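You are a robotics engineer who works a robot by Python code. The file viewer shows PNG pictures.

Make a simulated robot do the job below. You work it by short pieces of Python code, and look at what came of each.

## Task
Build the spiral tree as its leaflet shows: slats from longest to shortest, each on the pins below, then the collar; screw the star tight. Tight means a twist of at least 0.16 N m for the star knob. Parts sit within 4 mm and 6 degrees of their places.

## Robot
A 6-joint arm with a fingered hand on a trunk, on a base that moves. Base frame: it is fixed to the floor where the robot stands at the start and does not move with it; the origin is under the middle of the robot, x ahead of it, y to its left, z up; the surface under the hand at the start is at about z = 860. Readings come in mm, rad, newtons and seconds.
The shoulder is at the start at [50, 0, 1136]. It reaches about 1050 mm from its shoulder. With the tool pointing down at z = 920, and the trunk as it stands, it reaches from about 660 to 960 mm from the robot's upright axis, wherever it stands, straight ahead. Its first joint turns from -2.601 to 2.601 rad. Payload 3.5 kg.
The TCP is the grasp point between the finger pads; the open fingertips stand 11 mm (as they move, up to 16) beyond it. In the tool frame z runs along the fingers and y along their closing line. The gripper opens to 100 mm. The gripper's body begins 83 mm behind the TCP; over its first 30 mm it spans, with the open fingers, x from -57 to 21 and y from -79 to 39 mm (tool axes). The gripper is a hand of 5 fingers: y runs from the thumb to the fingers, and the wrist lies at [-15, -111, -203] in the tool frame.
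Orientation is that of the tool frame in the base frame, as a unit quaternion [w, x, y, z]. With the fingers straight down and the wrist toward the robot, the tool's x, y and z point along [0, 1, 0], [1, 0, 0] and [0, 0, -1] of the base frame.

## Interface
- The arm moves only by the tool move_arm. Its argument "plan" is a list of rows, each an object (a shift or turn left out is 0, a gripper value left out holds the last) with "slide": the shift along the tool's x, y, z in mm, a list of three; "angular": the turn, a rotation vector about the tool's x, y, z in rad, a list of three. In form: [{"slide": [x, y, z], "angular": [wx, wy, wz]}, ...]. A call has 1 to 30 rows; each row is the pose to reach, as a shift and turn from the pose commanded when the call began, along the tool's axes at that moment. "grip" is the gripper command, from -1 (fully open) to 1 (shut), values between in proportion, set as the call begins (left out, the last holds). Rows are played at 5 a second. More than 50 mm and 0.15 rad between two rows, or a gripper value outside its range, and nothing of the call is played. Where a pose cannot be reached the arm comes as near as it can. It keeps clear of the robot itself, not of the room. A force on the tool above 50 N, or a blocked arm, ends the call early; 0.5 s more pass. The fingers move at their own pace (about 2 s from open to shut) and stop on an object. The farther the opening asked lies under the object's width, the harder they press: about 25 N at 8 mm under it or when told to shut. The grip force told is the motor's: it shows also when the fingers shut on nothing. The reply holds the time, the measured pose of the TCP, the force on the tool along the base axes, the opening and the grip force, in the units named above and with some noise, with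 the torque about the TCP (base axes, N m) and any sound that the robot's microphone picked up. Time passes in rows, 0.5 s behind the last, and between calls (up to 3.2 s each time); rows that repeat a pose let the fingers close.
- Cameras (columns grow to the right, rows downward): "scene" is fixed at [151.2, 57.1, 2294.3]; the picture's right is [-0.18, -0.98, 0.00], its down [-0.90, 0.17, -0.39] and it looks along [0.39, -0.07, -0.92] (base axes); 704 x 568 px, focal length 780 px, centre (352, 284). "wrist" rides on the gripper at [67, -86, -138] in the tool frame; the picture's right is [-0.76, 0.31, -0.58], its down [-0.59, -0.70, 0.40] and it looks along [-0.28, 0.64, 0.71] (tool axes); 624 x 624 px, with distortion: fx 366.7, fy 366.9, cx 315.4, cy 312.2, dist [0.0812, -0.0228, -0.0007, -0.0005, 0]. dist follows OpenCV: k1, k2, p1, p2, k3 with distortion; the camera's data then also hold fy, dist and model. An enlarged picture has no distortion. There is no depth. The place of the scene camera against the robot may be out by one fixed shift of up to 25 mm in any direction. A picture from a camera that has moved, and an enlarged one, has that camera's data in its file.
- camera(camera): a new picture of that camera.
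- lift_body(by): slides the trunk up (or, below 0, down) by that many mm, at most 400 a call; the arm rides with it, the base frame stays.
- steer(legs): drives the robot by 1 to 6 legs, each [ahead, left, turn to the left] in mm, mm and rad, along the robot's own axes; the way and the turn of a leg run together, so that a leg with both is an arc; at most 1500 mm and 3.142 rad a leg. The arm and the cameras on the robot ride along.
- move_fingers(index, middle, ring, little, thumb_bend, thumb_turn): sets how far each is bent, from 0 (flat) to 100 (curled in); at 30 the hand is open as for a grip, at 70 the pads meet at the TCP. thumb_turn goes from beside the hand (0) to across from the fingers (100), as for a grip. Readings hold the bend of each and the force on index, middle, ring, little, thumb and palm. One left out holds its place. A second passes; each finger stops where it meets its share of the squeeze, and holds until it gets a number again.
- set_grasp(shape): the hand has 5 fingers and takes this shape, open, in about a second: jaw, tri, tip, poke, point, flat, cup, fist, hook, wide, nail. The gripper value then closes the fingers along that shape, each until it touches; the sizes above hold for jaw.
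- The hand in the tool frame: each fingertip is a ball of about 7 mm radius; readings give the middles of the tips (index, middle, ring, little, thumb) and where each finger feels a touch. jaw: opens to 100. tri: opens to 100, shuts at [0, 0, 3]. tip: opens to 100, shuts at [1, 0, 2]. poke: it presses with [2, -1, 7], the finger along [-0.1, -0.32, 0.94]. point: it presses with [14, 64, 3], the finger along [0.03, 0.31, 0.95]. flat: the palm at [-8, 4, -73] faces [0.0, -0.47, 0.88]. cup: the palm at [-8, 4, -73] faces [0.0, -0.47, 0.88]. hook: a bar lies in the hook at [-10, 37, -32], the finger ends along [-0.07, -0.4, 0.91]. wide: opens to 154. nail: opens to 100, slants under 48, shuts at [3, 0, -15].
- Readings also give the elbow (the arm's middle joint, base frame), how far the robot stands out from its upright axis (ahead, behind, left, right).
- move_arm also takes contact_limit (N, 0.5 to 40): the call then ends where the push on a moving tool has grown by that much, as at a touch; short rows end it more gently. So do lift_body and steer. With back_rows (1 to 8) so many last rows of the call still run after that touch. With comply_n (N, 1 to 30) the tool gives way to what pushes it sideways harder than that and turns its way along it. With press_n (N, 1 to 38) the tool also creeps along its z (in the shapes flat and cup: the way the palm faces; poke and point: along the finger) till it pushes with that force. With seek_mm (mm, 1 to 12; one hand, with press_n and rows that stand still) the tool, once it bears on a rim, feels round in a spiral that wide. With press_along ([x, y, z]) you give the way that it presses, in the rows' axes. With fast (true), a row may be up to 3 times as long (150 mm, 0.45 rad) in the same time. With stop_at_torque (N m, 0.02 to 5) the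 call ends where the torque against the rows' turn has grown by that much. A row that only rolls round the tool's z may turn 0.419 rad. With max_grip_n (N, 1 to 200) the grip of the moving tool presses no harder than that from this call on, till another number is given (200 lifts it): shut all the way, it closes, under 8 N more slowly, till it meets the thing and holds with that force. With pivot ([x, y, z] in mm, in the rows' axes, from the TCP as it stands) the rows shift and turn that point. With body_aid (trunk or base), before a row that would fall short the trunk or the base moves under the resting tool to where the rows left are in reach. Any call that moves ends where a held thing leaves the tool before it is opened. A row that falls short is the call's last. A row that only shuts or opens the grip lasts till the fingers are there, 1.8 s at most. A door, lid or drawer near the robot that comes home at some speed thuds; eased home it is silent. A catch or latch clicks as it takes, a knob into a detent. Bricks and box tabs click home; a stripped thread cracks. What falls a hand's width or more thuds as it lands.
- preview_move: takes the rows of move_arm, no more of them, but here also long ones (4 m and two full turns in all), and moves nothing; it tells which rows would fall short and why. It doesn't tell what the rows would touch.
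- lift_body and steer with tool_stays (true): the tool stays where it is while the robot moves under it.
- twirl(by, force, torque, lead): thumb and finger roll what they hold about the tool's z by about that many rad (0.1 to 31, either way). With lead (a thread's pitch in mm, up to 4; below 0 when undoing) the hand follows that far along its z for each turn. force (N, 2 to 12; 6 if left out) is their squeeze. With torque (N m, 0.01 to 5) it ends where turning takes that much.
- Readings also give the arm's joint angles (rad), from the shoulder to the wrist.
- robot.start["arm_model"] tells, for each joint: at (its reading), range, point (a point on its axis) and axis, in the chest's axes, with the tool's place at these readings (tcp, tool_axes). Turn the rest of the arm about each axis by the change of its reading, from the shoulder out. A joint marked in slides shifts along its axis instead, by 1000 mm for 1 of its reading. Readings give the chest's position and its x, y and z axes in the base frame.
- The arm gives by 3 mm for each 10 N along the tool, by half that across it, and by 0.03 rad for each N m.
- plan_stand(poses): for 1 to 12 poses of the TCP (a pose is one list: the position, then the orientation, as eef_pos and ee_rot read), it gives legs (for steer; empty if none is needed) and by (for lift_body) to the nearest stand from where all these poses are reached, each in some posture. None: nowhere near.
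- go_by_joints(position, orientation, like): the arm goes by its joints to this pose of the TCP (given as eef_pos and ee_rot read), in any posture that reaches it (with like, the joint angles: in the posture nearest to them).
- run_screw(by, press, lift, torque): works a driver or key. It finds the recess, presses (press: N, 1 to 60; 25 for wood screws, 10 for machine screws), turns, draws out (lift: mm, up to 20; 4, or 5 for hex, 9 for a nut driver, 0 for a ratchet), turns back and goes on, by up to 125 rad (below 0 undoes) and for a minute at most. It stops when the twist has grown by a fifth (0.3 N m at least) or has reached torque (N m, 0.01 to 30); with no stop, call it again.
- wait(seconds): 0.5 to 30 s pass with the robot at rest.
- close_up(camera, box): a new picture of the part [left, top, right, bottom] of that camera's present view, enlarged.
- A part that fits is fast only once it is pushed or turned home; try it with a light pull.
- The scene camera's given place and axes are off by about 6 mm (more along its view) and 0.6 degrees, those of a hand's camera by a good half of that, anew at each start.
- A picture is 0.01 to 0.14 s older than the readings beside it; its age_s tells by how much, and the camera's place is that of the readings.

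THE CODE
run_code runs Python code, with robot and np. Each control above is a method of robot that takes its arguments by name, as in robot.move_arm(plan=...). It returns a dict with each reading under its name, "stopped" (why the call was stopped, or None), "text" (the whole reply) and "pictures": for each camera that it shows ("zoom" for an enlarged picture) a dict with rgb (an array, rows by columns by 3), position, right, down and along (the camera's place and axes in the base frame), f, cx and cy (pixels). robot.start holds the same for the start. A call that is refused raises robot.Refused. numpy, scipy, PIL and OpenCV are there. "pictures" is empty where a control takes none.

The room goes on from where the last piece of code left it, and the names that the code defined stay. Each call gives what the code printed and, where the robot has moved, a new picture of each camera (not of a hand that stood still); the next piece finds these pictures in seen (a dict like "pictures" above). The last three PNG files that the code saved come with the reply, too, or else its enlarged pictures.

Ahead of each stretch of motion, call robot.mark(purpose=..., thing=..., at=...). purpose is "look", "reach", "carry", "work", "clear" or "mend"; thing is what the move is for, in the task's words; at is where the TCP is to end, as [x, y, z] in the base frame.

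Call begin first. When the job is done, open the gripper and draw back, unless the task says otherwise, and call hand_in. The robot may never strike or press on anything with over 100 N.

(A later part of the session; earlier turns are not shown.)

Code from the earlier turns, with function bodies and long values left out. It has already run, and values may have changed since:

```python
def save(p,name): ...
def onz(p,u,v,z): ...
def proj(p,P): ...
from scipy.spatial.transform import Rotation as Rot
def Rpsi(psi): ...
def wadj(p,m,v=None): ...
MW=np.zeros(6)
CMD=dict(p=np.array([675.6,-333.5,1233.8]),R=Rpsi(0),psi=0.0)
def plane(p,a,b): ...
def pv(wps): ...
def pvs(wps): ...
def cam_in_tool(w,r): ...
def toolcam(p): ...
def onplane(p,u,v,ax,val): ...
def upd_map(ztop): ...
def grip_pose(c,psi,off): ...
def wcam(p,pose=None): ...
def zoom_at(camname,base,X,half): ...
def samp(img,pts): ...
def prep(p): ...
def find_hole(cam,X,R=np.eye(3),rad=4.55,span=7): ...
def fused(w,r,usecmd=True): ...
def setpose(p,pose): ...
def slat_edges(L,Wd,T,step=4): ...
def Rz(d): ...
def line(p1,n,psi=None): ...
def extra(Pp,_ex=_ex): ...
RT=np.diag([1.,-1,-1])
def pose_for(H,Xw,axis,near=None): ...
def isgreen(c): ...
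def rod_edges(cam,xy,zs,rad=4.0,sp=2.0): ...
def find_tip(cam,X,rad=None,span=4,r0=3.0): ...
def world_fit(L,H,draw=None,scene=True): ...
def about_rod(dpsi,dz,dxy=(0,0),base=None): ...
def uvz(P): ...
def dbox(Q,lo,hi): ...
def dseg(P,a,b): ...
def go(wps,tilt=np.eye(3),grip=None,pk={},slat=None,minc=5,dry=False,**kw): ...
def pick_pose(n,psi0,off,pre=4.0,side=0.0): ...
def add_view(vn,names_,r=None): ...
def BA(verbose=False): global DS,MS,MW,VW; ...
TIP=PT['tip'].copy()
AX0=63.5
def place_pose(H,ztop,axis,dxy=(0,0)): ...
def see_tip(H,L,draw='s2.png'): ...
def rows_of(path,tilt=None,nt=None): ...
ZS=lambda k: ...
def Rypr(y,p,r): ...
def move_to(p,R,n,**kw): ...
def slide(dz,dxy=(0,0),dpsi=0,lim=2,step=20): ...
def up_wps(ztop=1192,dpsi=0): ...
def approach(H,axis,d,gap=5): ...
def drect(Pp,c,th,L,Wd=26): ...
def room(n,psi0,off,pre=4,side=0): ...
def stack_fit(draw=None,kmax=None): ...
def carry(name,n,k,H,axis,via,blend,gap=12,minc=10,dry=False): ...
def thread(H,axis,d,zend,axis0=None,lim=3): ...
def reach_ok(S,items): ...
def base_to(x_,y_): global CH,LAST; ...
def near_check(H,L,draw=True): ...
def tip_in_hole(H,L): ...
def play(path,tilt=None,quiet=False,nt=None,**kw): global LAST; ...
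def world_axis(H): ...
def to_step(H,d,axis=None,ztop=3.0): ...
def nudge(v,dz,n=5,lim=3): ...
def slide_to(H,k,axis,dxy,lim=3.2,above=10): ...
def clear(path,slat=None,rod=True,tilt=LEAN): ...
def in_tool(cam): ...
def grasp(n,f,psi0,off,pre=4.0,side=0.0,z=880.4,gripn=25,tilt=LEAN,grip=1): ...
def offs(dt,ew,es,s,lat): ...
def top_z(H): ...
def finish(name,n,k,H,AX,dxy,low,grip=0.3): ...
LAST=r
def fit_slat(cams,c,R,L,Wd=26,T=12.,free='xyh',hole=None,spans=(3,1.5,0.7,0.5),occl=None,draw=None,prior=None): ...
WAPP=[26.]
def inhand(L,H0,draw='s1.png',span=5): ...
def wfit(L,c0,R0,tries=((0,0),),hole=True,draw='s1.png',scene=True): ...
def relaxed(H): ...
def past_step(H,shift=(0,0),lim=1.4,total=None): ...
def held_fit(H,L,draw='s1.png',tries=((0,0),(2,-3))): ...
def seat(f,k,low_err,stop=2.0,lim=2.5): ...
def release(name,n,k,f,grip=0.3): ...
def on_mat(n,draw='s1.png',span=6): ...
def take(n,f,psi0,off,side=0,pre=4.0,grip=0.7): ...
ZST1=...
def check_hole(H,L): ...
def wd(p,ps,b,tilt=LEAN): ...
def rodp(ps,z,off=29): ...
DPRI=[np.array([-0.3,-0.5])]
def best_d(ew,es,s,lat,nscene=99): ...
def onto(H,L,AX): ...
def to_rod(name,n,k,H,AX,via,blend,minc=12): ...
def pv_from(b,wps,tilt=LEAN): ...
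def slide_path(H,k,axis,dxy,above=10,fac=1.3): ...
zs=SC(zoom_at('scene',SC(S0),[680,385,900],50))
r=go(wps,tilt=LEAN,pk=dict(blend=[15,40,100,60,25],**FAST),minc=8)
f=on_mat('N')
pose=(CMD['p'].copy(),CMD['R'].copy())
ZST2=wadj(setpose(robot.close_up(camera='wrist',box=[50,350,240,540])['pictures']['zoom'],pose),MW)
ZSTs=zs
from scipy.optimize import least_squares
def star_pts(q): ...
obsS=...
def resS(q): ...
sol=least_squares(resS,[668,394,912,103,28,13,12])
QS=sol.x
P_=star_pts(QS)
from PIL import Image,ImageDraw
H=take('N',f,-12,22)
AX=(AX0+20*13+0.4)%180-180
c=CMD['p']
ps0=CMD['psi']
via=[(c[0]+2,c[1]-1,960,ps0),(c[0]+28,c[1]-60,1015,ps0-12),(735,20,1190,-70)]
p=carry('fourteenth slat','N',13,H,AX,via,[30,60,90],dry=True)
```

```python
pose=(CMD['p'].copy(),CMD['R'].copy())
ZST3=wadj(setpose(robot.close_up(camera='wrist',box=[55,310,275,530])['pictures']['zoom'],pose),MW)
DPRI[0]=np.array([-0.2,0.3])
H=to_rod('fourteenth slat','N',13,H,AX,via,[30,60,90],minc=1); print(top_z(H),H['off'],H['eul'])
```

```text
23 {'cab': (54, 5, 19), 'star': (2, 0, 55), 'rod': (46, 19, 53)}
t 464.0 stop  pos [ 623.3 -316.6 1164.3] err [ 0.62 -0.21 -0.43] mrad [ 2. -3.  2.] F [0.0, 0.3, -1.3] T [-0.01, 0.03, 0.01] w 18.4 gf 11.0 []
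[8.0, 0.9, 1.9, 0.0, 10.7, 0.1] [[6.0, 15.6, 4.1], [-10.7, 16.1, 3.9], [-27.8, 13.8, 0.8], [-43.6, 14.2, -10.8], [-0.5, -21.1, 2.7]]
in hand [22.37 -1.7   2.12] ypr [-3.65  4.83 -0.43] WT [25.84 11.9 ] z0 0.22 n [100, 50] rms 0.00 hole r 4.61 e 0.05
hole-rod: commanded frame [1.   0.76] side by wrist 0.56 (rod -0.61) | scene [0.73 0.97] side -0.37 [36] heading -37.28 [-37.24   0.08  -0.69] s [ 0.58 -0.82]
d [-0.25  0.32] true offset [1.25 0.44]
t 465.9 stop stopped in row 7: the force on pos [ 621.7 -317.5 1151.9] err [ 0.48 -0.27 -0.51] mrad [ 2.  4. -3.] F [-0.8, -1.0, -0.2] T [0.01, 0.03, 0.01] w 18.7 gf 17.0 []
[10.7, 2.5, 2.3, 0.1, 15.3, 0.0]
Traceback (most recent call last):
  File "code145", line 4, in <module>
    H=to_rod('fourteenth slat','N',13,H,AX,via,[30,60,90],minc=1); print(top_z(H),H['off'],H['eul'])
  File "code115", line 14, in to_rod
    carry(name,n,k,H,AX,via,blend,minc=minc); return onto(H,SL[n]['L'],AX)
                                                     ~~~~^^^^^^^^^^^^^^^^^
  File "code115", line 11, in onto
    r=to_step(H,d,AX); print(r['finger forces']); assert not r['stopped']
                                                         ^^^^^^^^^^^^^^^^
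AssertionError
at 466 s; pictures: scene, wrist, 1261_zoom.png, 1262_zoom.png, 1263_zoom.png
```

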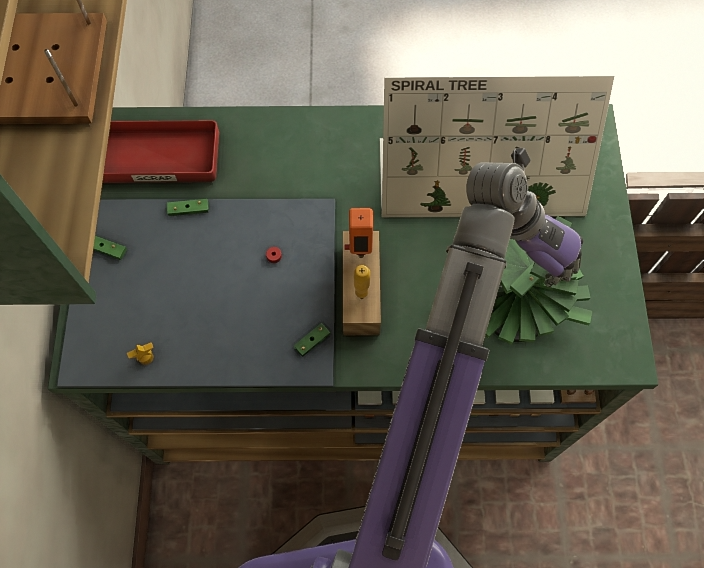

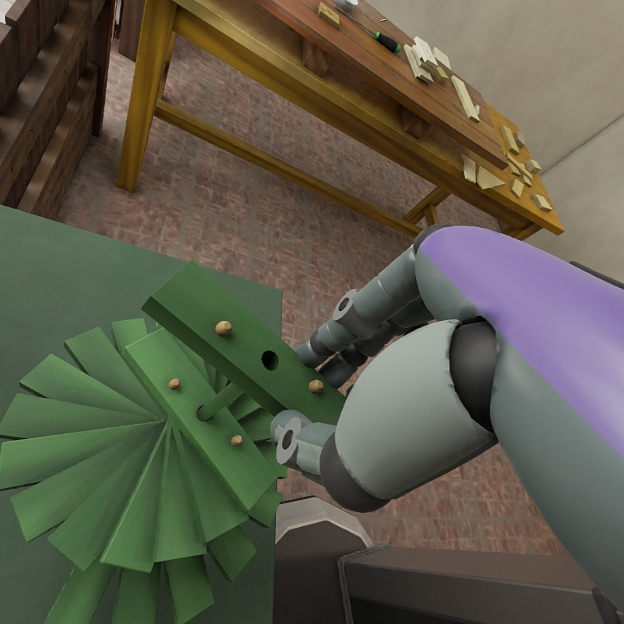

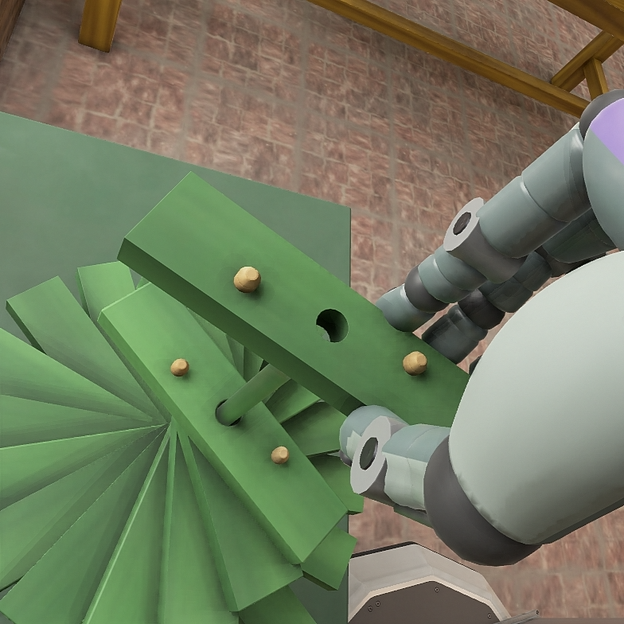

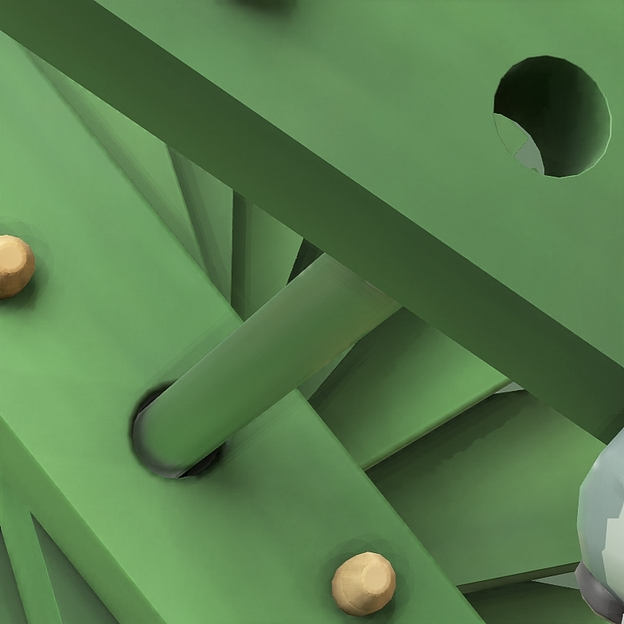

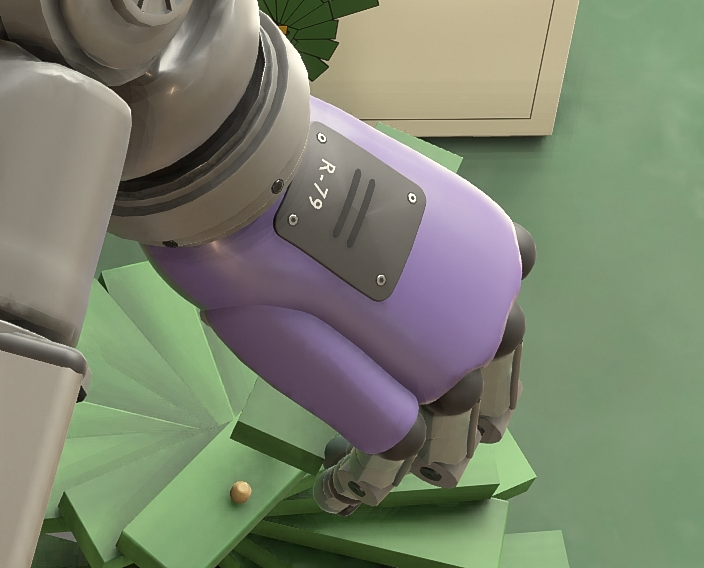

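```python
print(r['stopped'] if 0 else LAST['stopped'])
H0=H
H,ew,es,s,lat,fs=near_check(dict(c=np.array([22.37,-1.0,1.8]),R=RT@Rypr(-3.65,4.83,-0.43)),106,draw=True)
print(top_z(H))
pose=(CMD['p'].copy(),CMD['R'].copy())
zf=wadj(setpose(robot.close_up(camera='wrist',box=[110,300,290,480])['pictures']['zoom'],pose),MW)
fM=fit_slat([zf],[*TIP[:2],ZS(12)],Rz(-55.6),118,25.4,12,free='xyh',draw='s3.png'); print(fM['c']-[*TIP[:2],0],fM['th'],fM['n'],fM['rms'])
```

```text
stopped in row 7: the force on the tool changed by as much as was asked; the commanded pose now lies on the row's line, as far along as the tool got
in hand [22.08  0.29 -0.53] ypr [-5.3  -1.91  2.65] WT [25.83 11.91] z0 0.29 n [102, 52] rms 0.03 hole r 4.50 e 0.16
hole-rod: commanded frame [-1.74 -1.1 ] side by wrist 0.05 (rod -0.17) | scene [-2.48 -1.36] side -0.35 [40] heading -38.26 [-37.84  -6.41   3.52] s [ 0.58 -0.81]
14.211199573889417
[   0.8    1.  1067.5] -54.881157978402925 [125] 0.5290649602007838
at 466 s; pictures: s1.png, s2.png, s3.png
```

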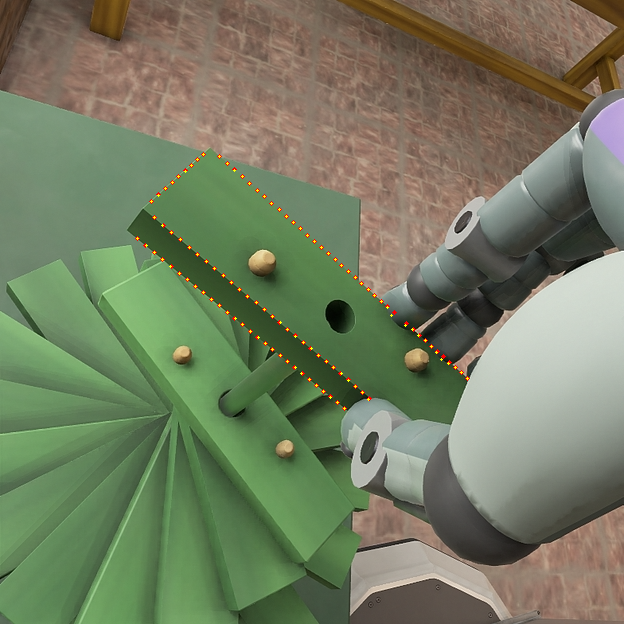

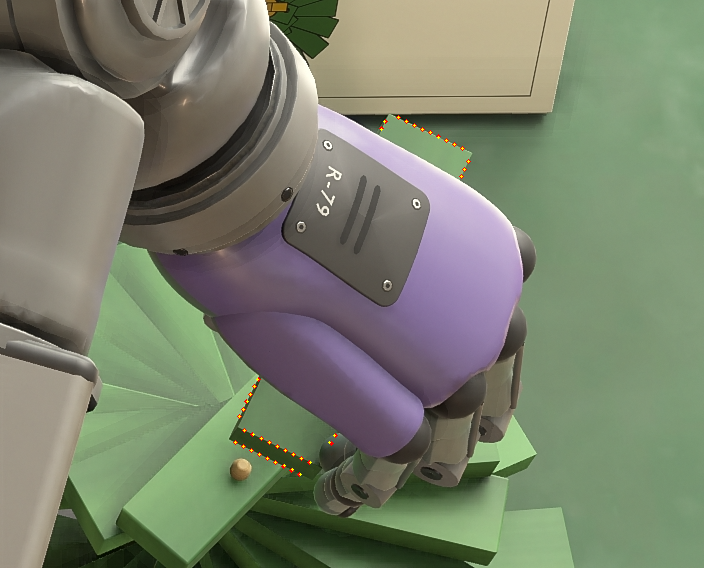

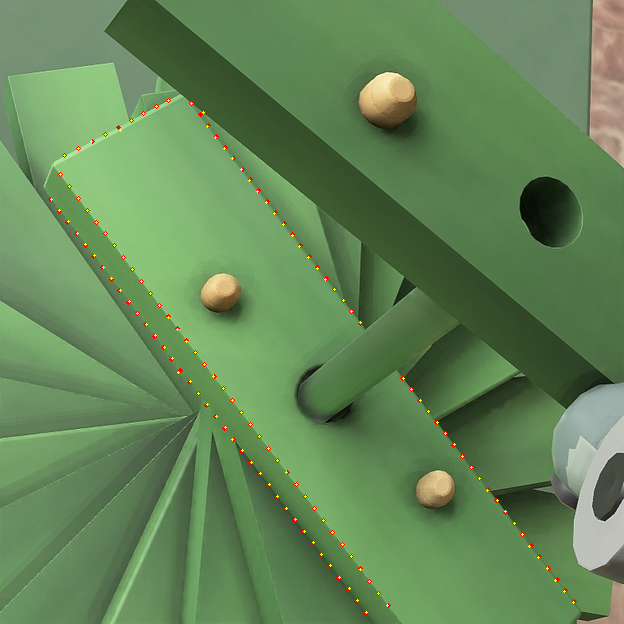

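```python
def level_at(H,ztop,axis,d,n=4,**kw):
    p,ps,tl=place_pose(H,TIP[2]+ztop,axis,d); ps+=360*np.round((CMD['psi']-ps)/360)
    T0=Rpsi(CMD['psi']).T@CMD['R']; dT=Rot.from_matrix(T0.T@tl).as_rotvec(); X0=CMD['p']+CMD['R']@H['c']; X1=np.r_[TIP[:2]+d,TIP[2]+ztop]; path=[]
    for i in range(n):
        t=(i+1)/n; psi=CMD['psi']+(ps-CMD['psi'])*t; R=Rpsi(psi)@T0@Rot.from_rotvec(dT*t).as_matrix()
        X=X0+(X1-X0)*[t,t,min(1,2*t)]; path.append(np.r_[X-R@H['c'],psi])
    return play(np.array(path),tilt=tl,**kw)
robot.mark(purpose='mend',thing='fourteenth slat',at=[float(v) for v in CMD['p']])
r=level_at(H,16,AX,np.array([0.,0.3])); print(r['finger forces'])
H,ew,es,s,lat,fs=near_check(dict(c=H['c']+[0,0.7,-0.3],R=H['R']),106,draw=False); d=best_d(ew,es,s,lat,fs['n'][0]); print(top_z(H))
```

```text
t 467.1 stop  pos [ 622.2 -316.4 1155.4] err [-0.32 -0.09 -1.48] mrad [-1. -0. -0.] F [0.5, -0.1, 0.1] T [0.02, -0.03, -0.02] w 19.2 gf 13.1 []
[7.4, 1.8, 1.7, 0.0, 10.8, 0.0]
in hand [22.09 -0.59 -0.73] ypr [-3.63 -2.59  2.55] WT [25.81 11.9 ] z0 0.35 n [101, 52] rms 0.01 hole r 4.55 e 0.03
hole-rod: commanded frame [0.47 1.05] side by wrist -0.13 (rod -0.55) | scene [-0.39  1.16] side -1.20 [33] heading -34.36 [-34.41  -0.31   0.27] s [ 0.5  -0.87]
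d [0.13 0.47] true offset [0.34 0.59]
16.174295768216552
at 467 s; pictures: scene, wrist, 1283_zoom.png, 1284_zoom.png, 1285_zoom.png
```

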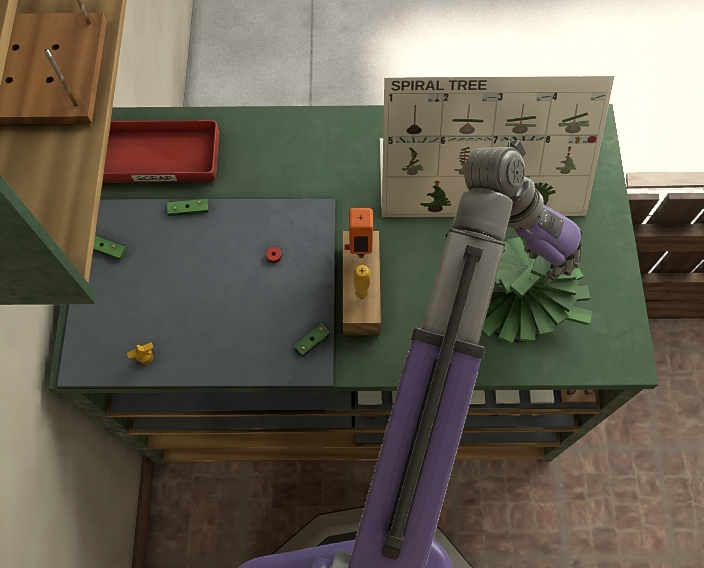

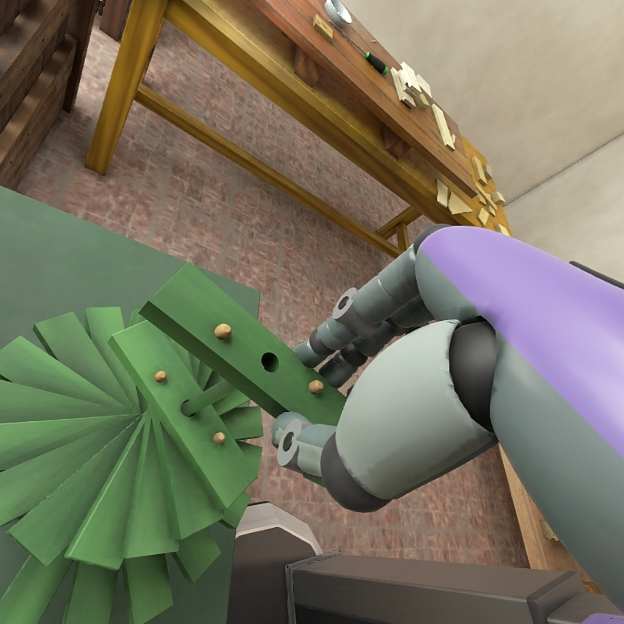

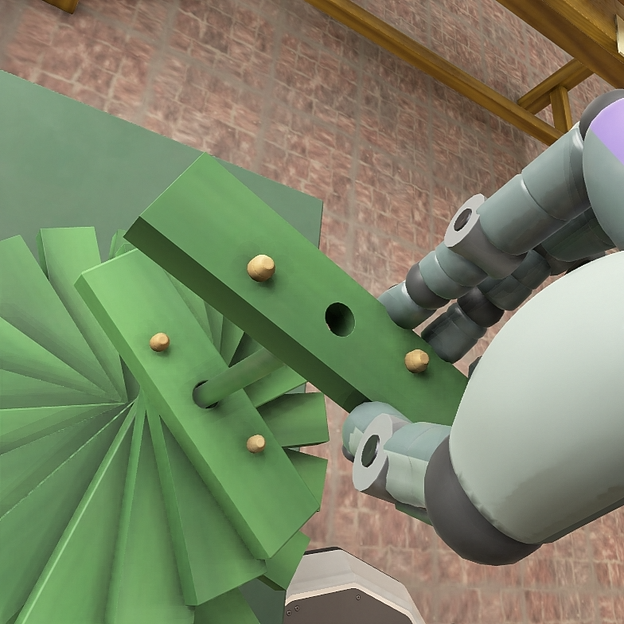

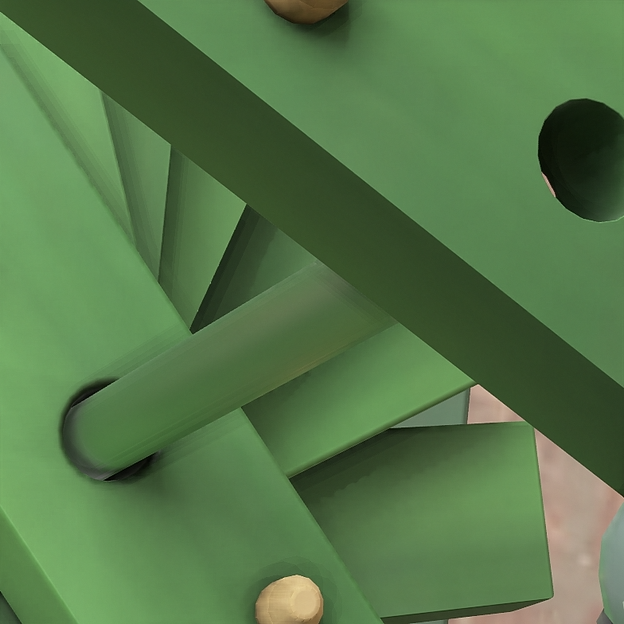

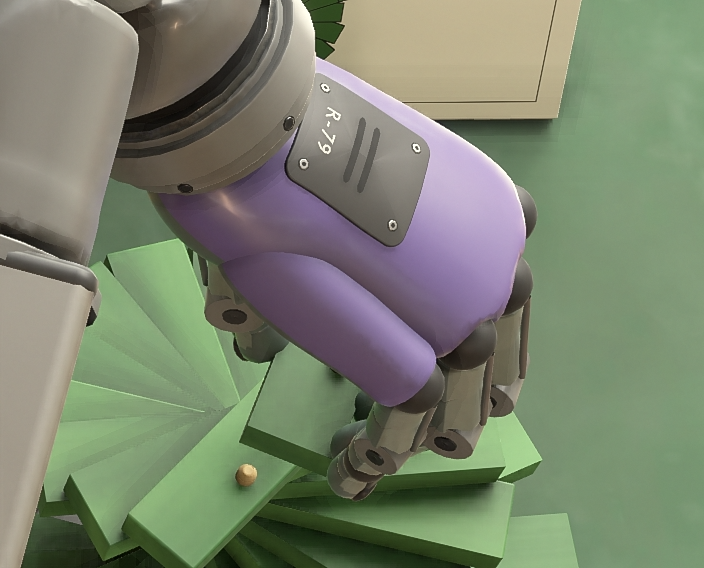

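```python
robot.mark(purpose='carry',thing='fourteenth slat',at=[float(CMD['p'][0]),float(CMD['p'][1]),float(ZS(13)+2)])
def to_step2(H,d,axis,zs=(15,13.6,12.4,11.2,10,8.5,6.7,4.8,3.6,3.0),lim=1.6):
    znow=top_z(H); path=[]
    for z in [z for z in zs if z<znow-0.5]:
        p,ps,tl=place_pose(H,TIP[2]+z,axis,d); ps+=360*np.round((CMD['psi']-ps)/360); path.append(np.r_[p,ps])
    return play(np.array(path),tilt=tl,nt=1,contact_limit=lim)
r=to_step2(H,d,world_axis(H)); print(r['finger forces'])
if not r['stopped']: H=check_hole(H,106); print(H['eul'])
```

```text
t 469.5 stop  pos [ 622.7 -316.7 1144.9] err [0.52 0.2  0.96] mrad [3. 1. 1.] F [-0.2, 0.5, 0.2] T [-0.03, -0.01, 0.01] w 18.4 gf 12.6 []
[7.6, 2.1, 1.7, 0.0, 11.1, 0.1]
in hand [22.44 -0.56 -1.13] ypr [-3.97 -3.51  2.7 ] WT [25.76 11.89] z0 0.35 n [100, 52] rms 0.03 hole r 4.54 e 0.05
Traceback (most recent call last):
  File "code148", line 8, in <module>
    if not r['stopped']: H=check_hole(H,106); print(H['eul'])
                           ~~~~~~~~~~^^^^^^^
  File "code98", line 13, in check_hole
    H,dt,ew,es,s,lat=tip_in_hole(H,L)
                     ~~~~~~~~~~~^^^^^
  File "code74", line 15, in tip_in_hole
    for uv in proj(zh,t+np.stack([3*np.cos(an),3*np.sin(an),0*an],1)): cv2.circle(im,tuple(np.round(uv).astype(int)),1,(255,0,0),-1)
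                        ~~~~~~~~^^^^^^^^^^^^^^^^^^^^^^^^^^^^^^^^^^^^
numpy.exceptions.AxisError: axis 1 is out of bounds for array of dimension 1
at 469 s; pictures: scene, wrist, 1289_zoom.png, 1290_zoom.png
```

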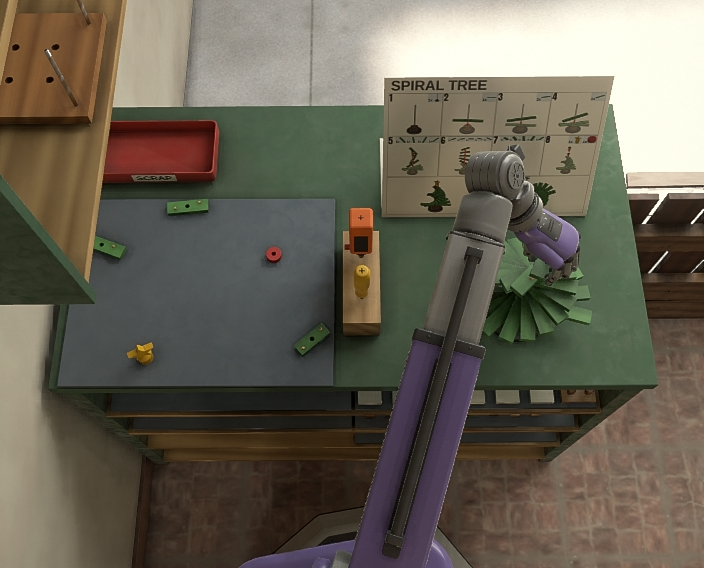

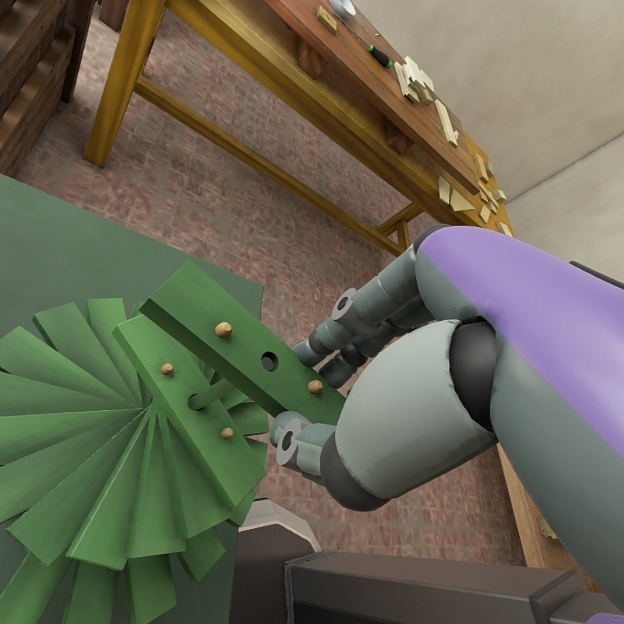

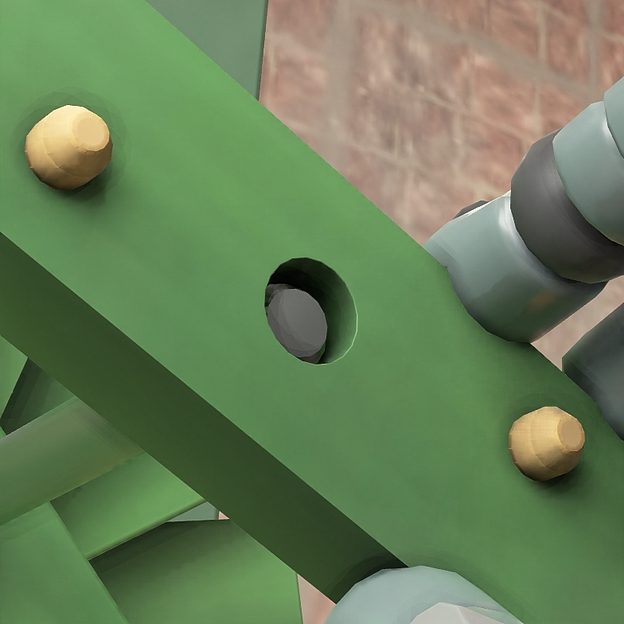

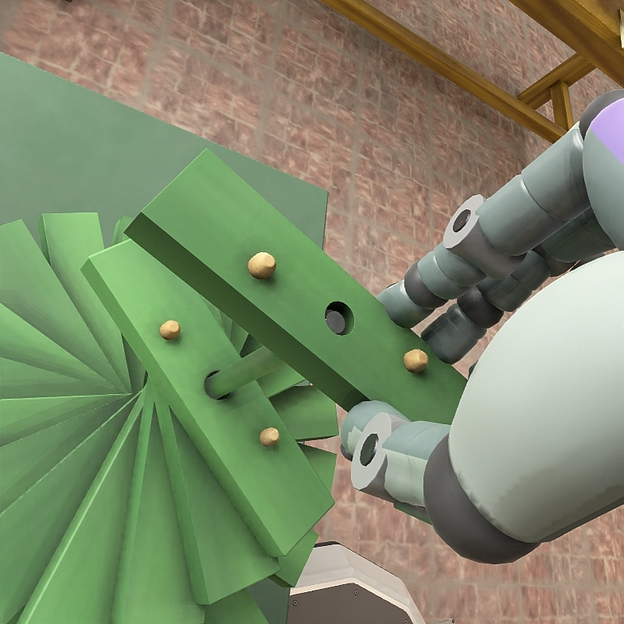

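```python
import types,dis,builtins
used={}
def gl(code):
    s_=set(i.argval for i in dis.get_instructions(code) if i.opname in('LOAD_GLOBAL','LOAD_NAME'))
    for c_ in code.co_consts:
        if isinstance(c_,types.CodeType): s_|=gl(c_)
    return s_
for nm_,fn_ in list(globals().items()):
    if isinstance(fn_,types.FunctionType) and fn_.__code__.co_filename.startswith('code'):
        for g_ in gl(fn_.__code__):
            v_=globals().get(g_)
            if not hasattr(builtins,g_) and not isinstance(v_,(types.FunctionType,types.ModuleType,type)): used.setdefault(g_,[]).append(nm_)
print({k_:v_[:4] for k_,v_ in used.items()})
```

```text
{'Zh': ['resid'], 'Zt': ['resid'], 'tips': ['resid'], 'names': ['resid'], 'pairs': ['resid'], 'DS': ['SC'], 'am': ['FK'], 'rng': ['ik'], 'LOG': ['show', 'play', 'base_to'], 'FIX': ['BA'], 'MS': ['BA'], 'VW': ['BA'], 'PT': ['BA', 'clear', 'add_view'], 'OBS': ['BA', 'add_view'], 'MW': ['BA', 'toolcam', 'wcam', 'world_fit'], 'CMD': ['mkpath', 'rows_of', 'play', 'sync'], 'CH': ['check', 'clear', 'wd', 'pv_from'], 'robot': ['play', 'pv', 'sync', 'go'], 'LAST': ['sync', 'add_view', 'base_to', 'take'], 'CT_p': ['toolcam', 'wcam', 'fused', 'setpose'], 'CT_R': ['toolcam', 'wcam', 'fused', 'setpose'], 'raw': ['upd_map'], 'SC0': ['upd_map'], 'S0': ['upd_map', 'world_fit', 'see_tip', 'wfit'], 'SL': ['upd_map', 'pick_pose', 'on_mat', 'grasp'], 'GZ': ['inhand', 'take'], 'WAPP': ['inhand', 'wfit', 'take'], 'RT': ['inhand', 'grasp', 'relaxed', 'take'], 'TIP': ['place_pose', 'world_fit', 'about_rod', 'clear'], 'BIAS': ['place_pose'], 'UA': ['uvz'], 'VA': ['uvz'], 'STAR': ['clear'], 'HAND': ['clear'], 'ZTOP': ['on_mat'], 'CAMS': ['add_view'], 'POSE': ['add_view'], 'an': ['see_tip', 'tip_in_hole'], 'AX0': ['seat', 'release', 'stack_fit'], 'STACK':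 ['release', 'near_check', 'stack_fit'], 'COL': ['room'], 'FOOT': ['room'], 'CARRY': ['carry'], 'LEAN': ['reach_ok'], 'SX': ['best_d'], 'SV': ['best_d'], 'DPRI': ['best_d'], 'obsS': ['resS']}
at 469 s; pictures: none, as the robot has not moved
```

```python
an=np.linspace(0,2*np.pi,36,endpoint=False)
H=check_hole(H,106); print(H['eul'])
```

```text
in hand [22.44 -0.56 -1.12] ypr [-3.98 -3.5   2.7 ] WT [25.76 11.89] z0 0.34 n [100, 52] rms 0.02 hole r 4.54 e 0.05
tip seen [-0.44  0.28] side -0.46 rod -0.25 top-tip [ 0.88 -0.02  3.37] bottom-tip [ 1.04 -0.02 -8.63] ypr [-34.72  -0.62   0.43] scene top-rod [-0.52  0.38] [33] s [ 0.49 -0.87]
top at 3.4 offset [ 0.99 -0.02]
[-3.98 -3.5   2.7 ]
at 469 s; pictures: s1.png
```

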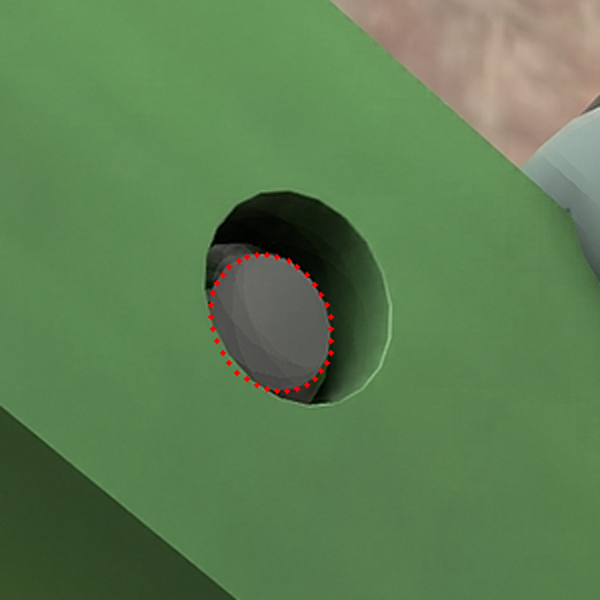

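```python
r=past_step(H,(-0.62,0.2)); print(r['stopped'],r['finger forces'])
H=check_hole(H,106); print(H['eul'])
```

```text
t 471.6 stop  pos [ 622.3 -316.8 1140. ] err [ 0.74 -0.1   1.03] mrad [3. 1. 1.] F [0.2, -1.0, -0.1] T [-0.01, -0.06, -0.03] w 17.6 gf 7.2 []
None [6.9, 1.7, 0.4, 0.0, 7.9, 0.1]
in hand [21.4  -2.3  -2.03] ypr [-2.12 -5.93  1.77] WT [25.68 11.88] z0 0.28 n [101, 53] rms 0.04 hole r 4.69 e 0.08
tip seen [2.2  1.72] side -0.42 rod -0.69 top-tip [-2.32  0.77 -0.7 ] bottom-tip [ -1.84   0.36 -12.68] ypr [-32.77  -2.98  -0.41] scene top-rod [-0.9  2. ] [31] s [ 0.49 -0.87]
top at -0.7 offset [-1.99  0.48]
[-2.12 -5.93  1.77]
at 472 s; pictures: scene, wrist, s1.png
```

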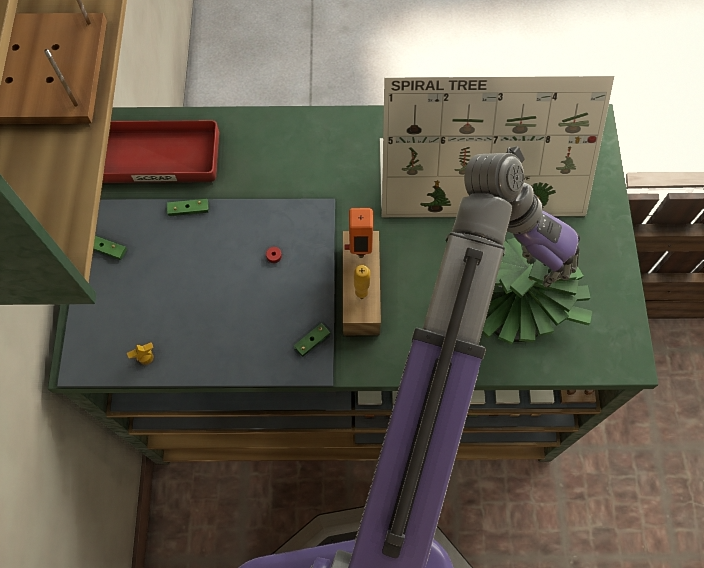

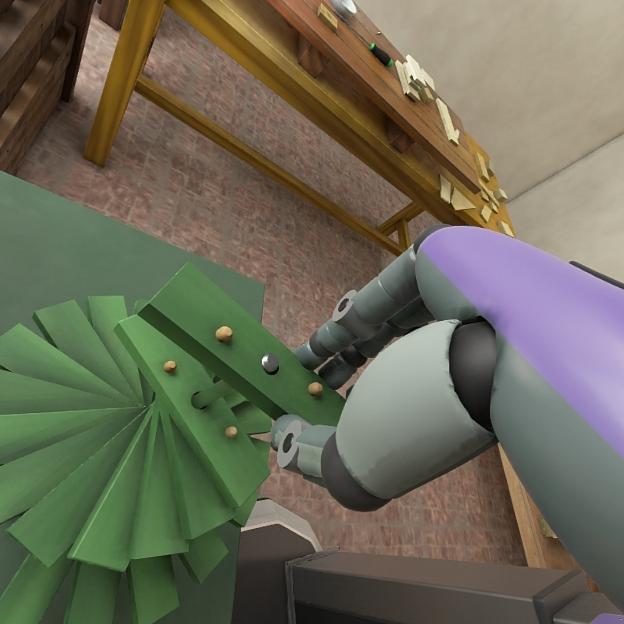

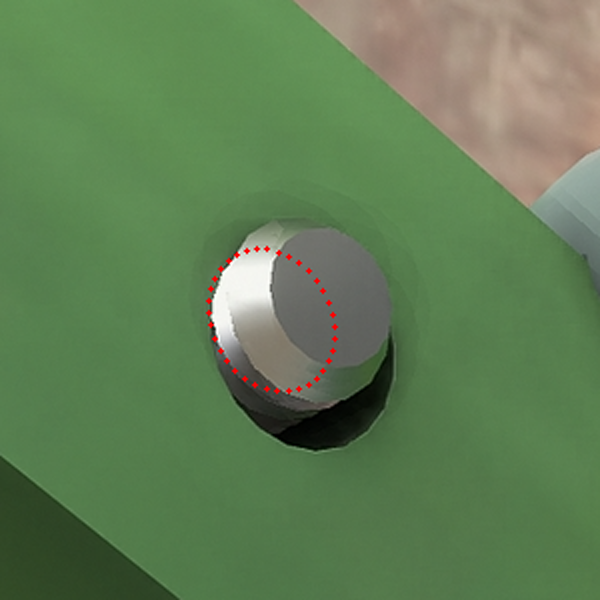

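```python
pose=(CMD['p'].copy(),CMD['R'].copy()); zh=wadj(setpose(dict(H['zh']),pose),MW)
print('tip',onz(zh,327.5,310.5,TIP[2])-TIP, 'hole',[ (z_,(onz(zh,162+305/2,162+343/2,TIP[2]+z_)-TIP)[:2]) for z_ in(-0.7,-1.5,-2.5)])
f=wfit(106,CMD['p']+CMD['R']@H['c'],CMD['R']@H['R'],tries=((0,0),(-2,1)),draw=None)
fit_slat([f['zf'],f['zh']],f['c'],f['R'],106,WAPP[0],12,free='xyzhpr',spans=(.5,),draw='s1.png')
print(f['c']-TIP, CMD['R'].T@(f['c']-CMD['p']), LAST['fingertips'])
```

```text
tip [-0.79  0.49  0.  ] hole [(-0.7, array([0.19, 2.34])), (-1.5, array([-0.36,  2.05])), (-2.5, array([-1.04,  1.68]))]
wrist [  -0.24    2.31 1139.44] [-32.74  -3.05  -0.62] [101, 60] 0.04 scene: [-0.77  1.83] -33.06 [32]
[-0.24  2.31 -1.05] [21.41 -2.09 -1.68] [[6.0, 15.4, 4.2], [-11.3, 16.2, 3.6], [-26.5, 12.7, 0.0], [-43.2, 12.1, -11.1], [-0.9, -21.3, 3.3]]
at 472 s; pictures: s1.png
```

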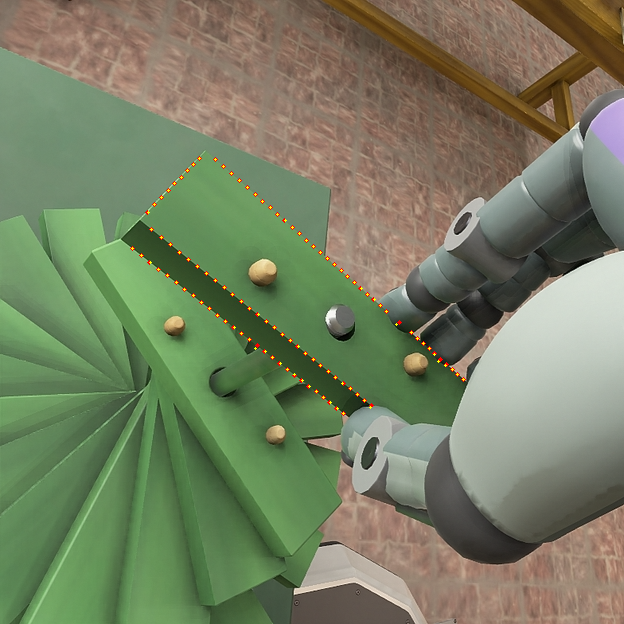

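```python
Hn=dict(c=CMD['R'].T@(TIP+[-0.55,2.0,-1.7]-CMD['p']),R=CMD['R'].T@f['R'])
r=level_at(Hn,-4.5,-34,np.array([-0.6,0.6]),n=5,contact_limit=2.0); print(r['finger forces'])
f=held_fit(Hn,106,draw='s1.png'); print(f['c']-TIP, CMD['R'].T@(f['c']-CMD['p']))
```

```text
t 473.2 stop  pos [ 623. -318. 1139.] err [ 1.25 -0.28  1.63] mrad [-2. -1. -2.] F [0.0, -0.1, -0.2] T [0.0, 0.0, -0.03] w 17.7 gf 7.5 []
[6.1, 1.7, 0.0, 0.0, 7.9, 0.1]
wrist [   0.3     0.82 1135.82] [-34.4    2.25  -0.26] [99, 60] 0.03 scene: [-0.87  0.01] -35.22 [40]
d [0.68 0.79] true offset [-0.38  0.02]
[ 0.3   0.82 -4.66] [22.   -2.36 -0.92]
at 473 s; pictures: scene, wrist, s1.png
```

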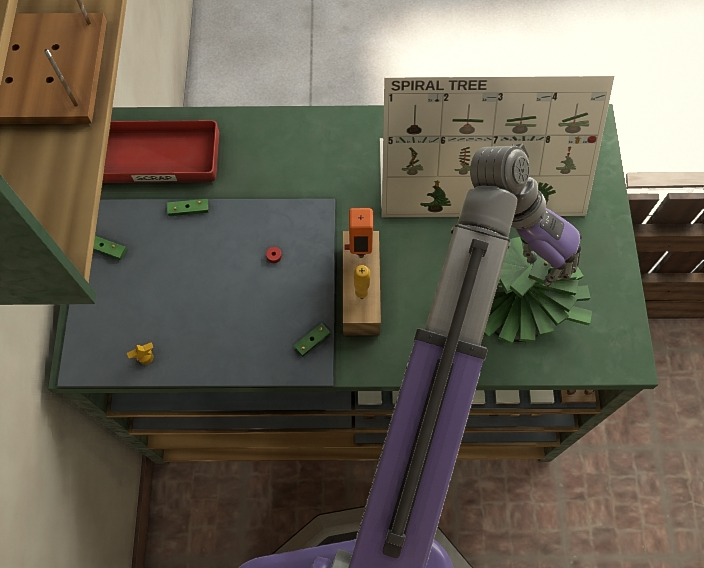

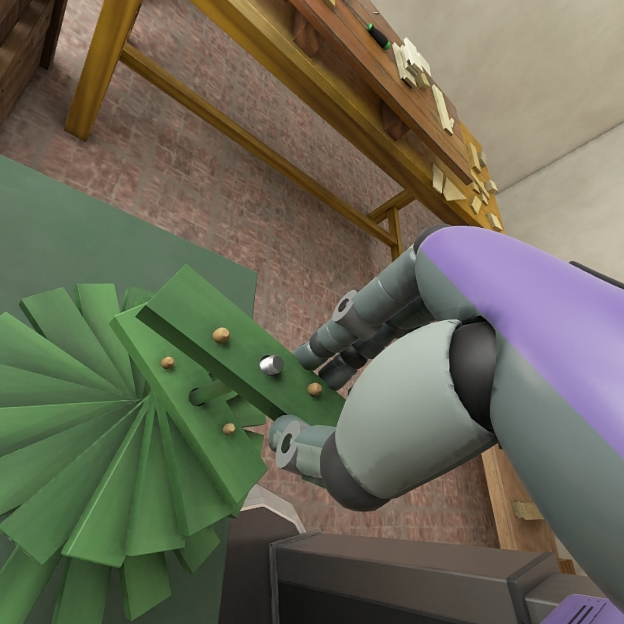

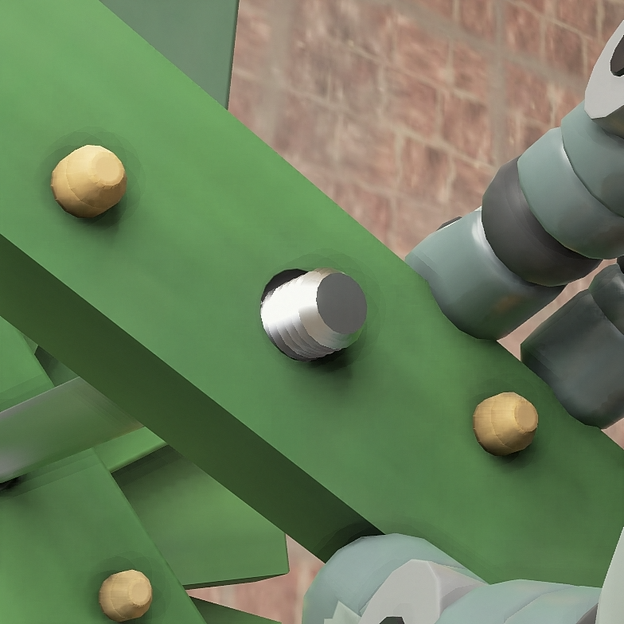

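```python
def slide2(H,ztop,axis,d,zs,**kw):
    p,ps,tl=place_pose(H,TIP[2]+ztop,axis,d); ps+=360*np.round((CMD['psi']-ps)/360)
    T0=Rpsi(CMD['psi']).T@CMD['R']; dT=Rot.from_matrix(T0.T@tl).as_rotvec(); X0=CMD['p']+CMD['R']@H['c']; X1=np.r_[TIP[:2]+d,TIP[2]+ztop]; path=[]; n=len(zs)
    for i in range(n):
        t=min(1,(i+1)/3); psi=CMD['psi']+(ps-CMD['psi'])*(i+1)/n; R=Rpsi(psi)@T0@Rot.from_rotvec(dT*t).as_matrix()
        X=X0+(X1-X0)*[t,t,zs[i]]; path.append(np.r_[X-R@H['c'],psi])
    return play(np.array(path),tilt=tl,nt=3,**kw)
Hn=dict(c=CMD['R'].T@(f['c']-CMD['p']),R=CMD['R'].T@f['R'])
r=slide2(Hn,ZS(13)+10-TIP[2],-35.9,np.array([-0.1,0.8]),[0.03,0.1,0.25,0.5,0.78,1],contact_limit=2.5); print(r['finger forces'])
f=held_fit(Hn,106,draw='s1.png'); print(f['c']-TIP, CMD['R'].T@(f['c']-CMD['p']),f['c'][2]-ZS(13))
```

```text
t 475.6 stop  pos [ 622.3 -317.7 1090.2] err [ 0.72 -0.5  -0.08] mrad [ 2.  4. -0.] F [0.3, -1.8, 0.1] T [0.0, 0.02, -0.03] w 17.4 gf 8.0 []
[5.7, 1.8, 0.0, 0.0, 7.8, 0.0]
wrist [   0.21    0.58 1089.74] [-35.54   0.22   0.9 ] [96, 56] 0.02 scene: [-0.94  0.04] -35.45 [35]
d [0.6  0.67] true offset [-0.39 -0.09]
[  0.21   0.58 -50.75] [22.36 -2.34 -1.19] 10.236169140734091
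at 476 s; pictures: scene, wrist, s1.png
```

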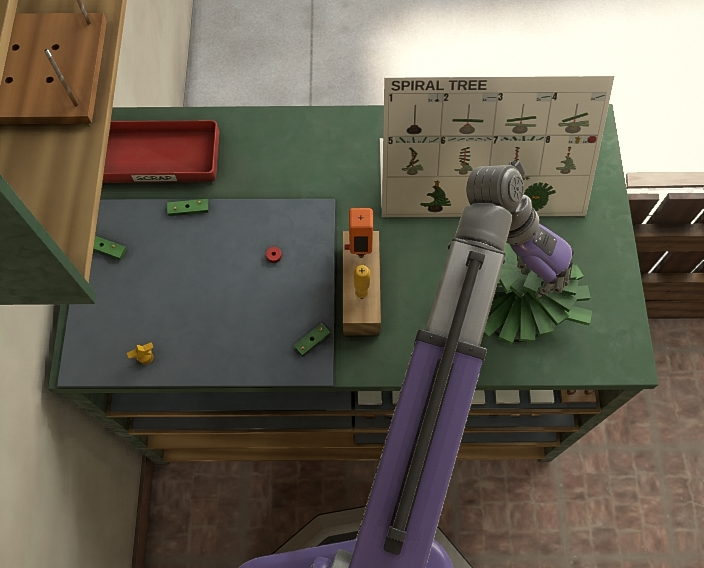

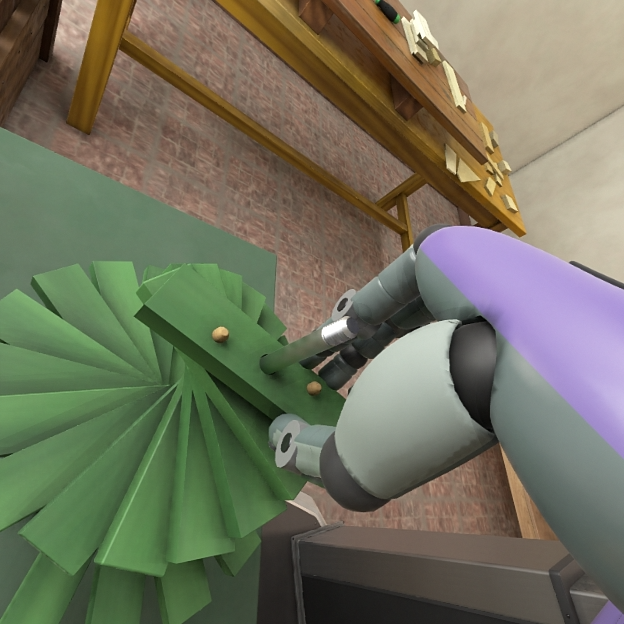

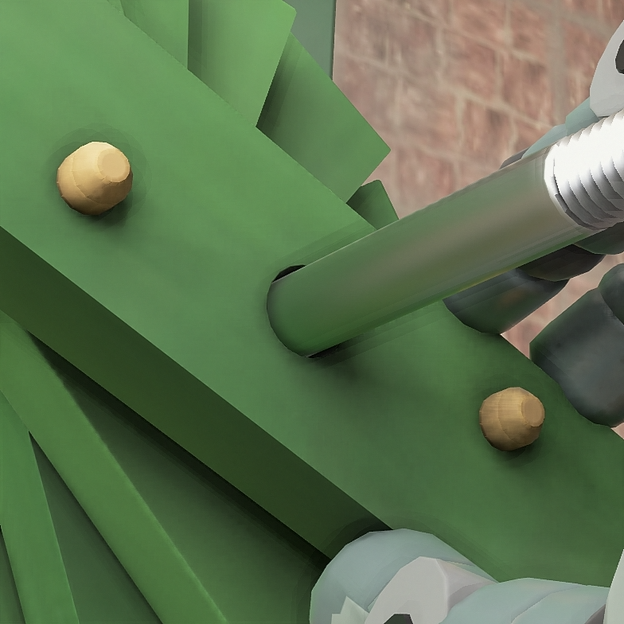

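```python
Hn=dict(c=CMD['R'].T@(f['c']-CMD['p']),R=CMD['R'].T@f['R'])
r=seat(f,13,1.0,lim=2.0); print(r['finger forces'])
f=held_fit(Hn,106,draw=None,tries=((0,0),(2,-2))); print(f['c'][2]-ZS(13), (f['head']-AX0-260+90)%180-90)
assert f['c'][2]-ZS(13)<3.8
f2=release('fourteenth slat','N',13,f,0.3); save(f2['zf'],'s1.png')
```

```text
heading error 1.0, lower 1.0
t 477.1 stop  pos [ 622.7 -318.3 1082. ] err [ 0.69 -1.38 -0.04] mrad [ 2. -4.  2.] F [-0.1, 0.1, 0.3] T [-0.04, -0.02, -0.03] w 18.0 gf 8.7 []
[7.1, 2.3, 0.6, 0.0, 9.7, 0.0]
wrist [   0.52    0.86 1081.32] [-36.21   0.91   0.09] [93, 55] 0.01 scene: [-0.56  0.4 ] -36.07 [34]
d [0.49 0.68] true offset [0.03 0.17]
1.8166154642428864 0.3613047745905078
t 479.3 stop  pos [ 620.9 -316.3 1084.6] err [-1.11  0.62  0.76] mrad [ 2. -4.  2.] F [0.1, 0.1, -0.4] T [0.04, 0.03, -0.03] w 32.9 gf 0.1 []
wrist [   0.77    0.98 1080.36] [-35.63   0.09  -0.6 ] [110, 68] 0.03 scene: [-0.83  0.87] -35.63 [41]
seat error z 0.9 heading 0.9
at 479 s; pictures: scene, wrist, s1.png
```

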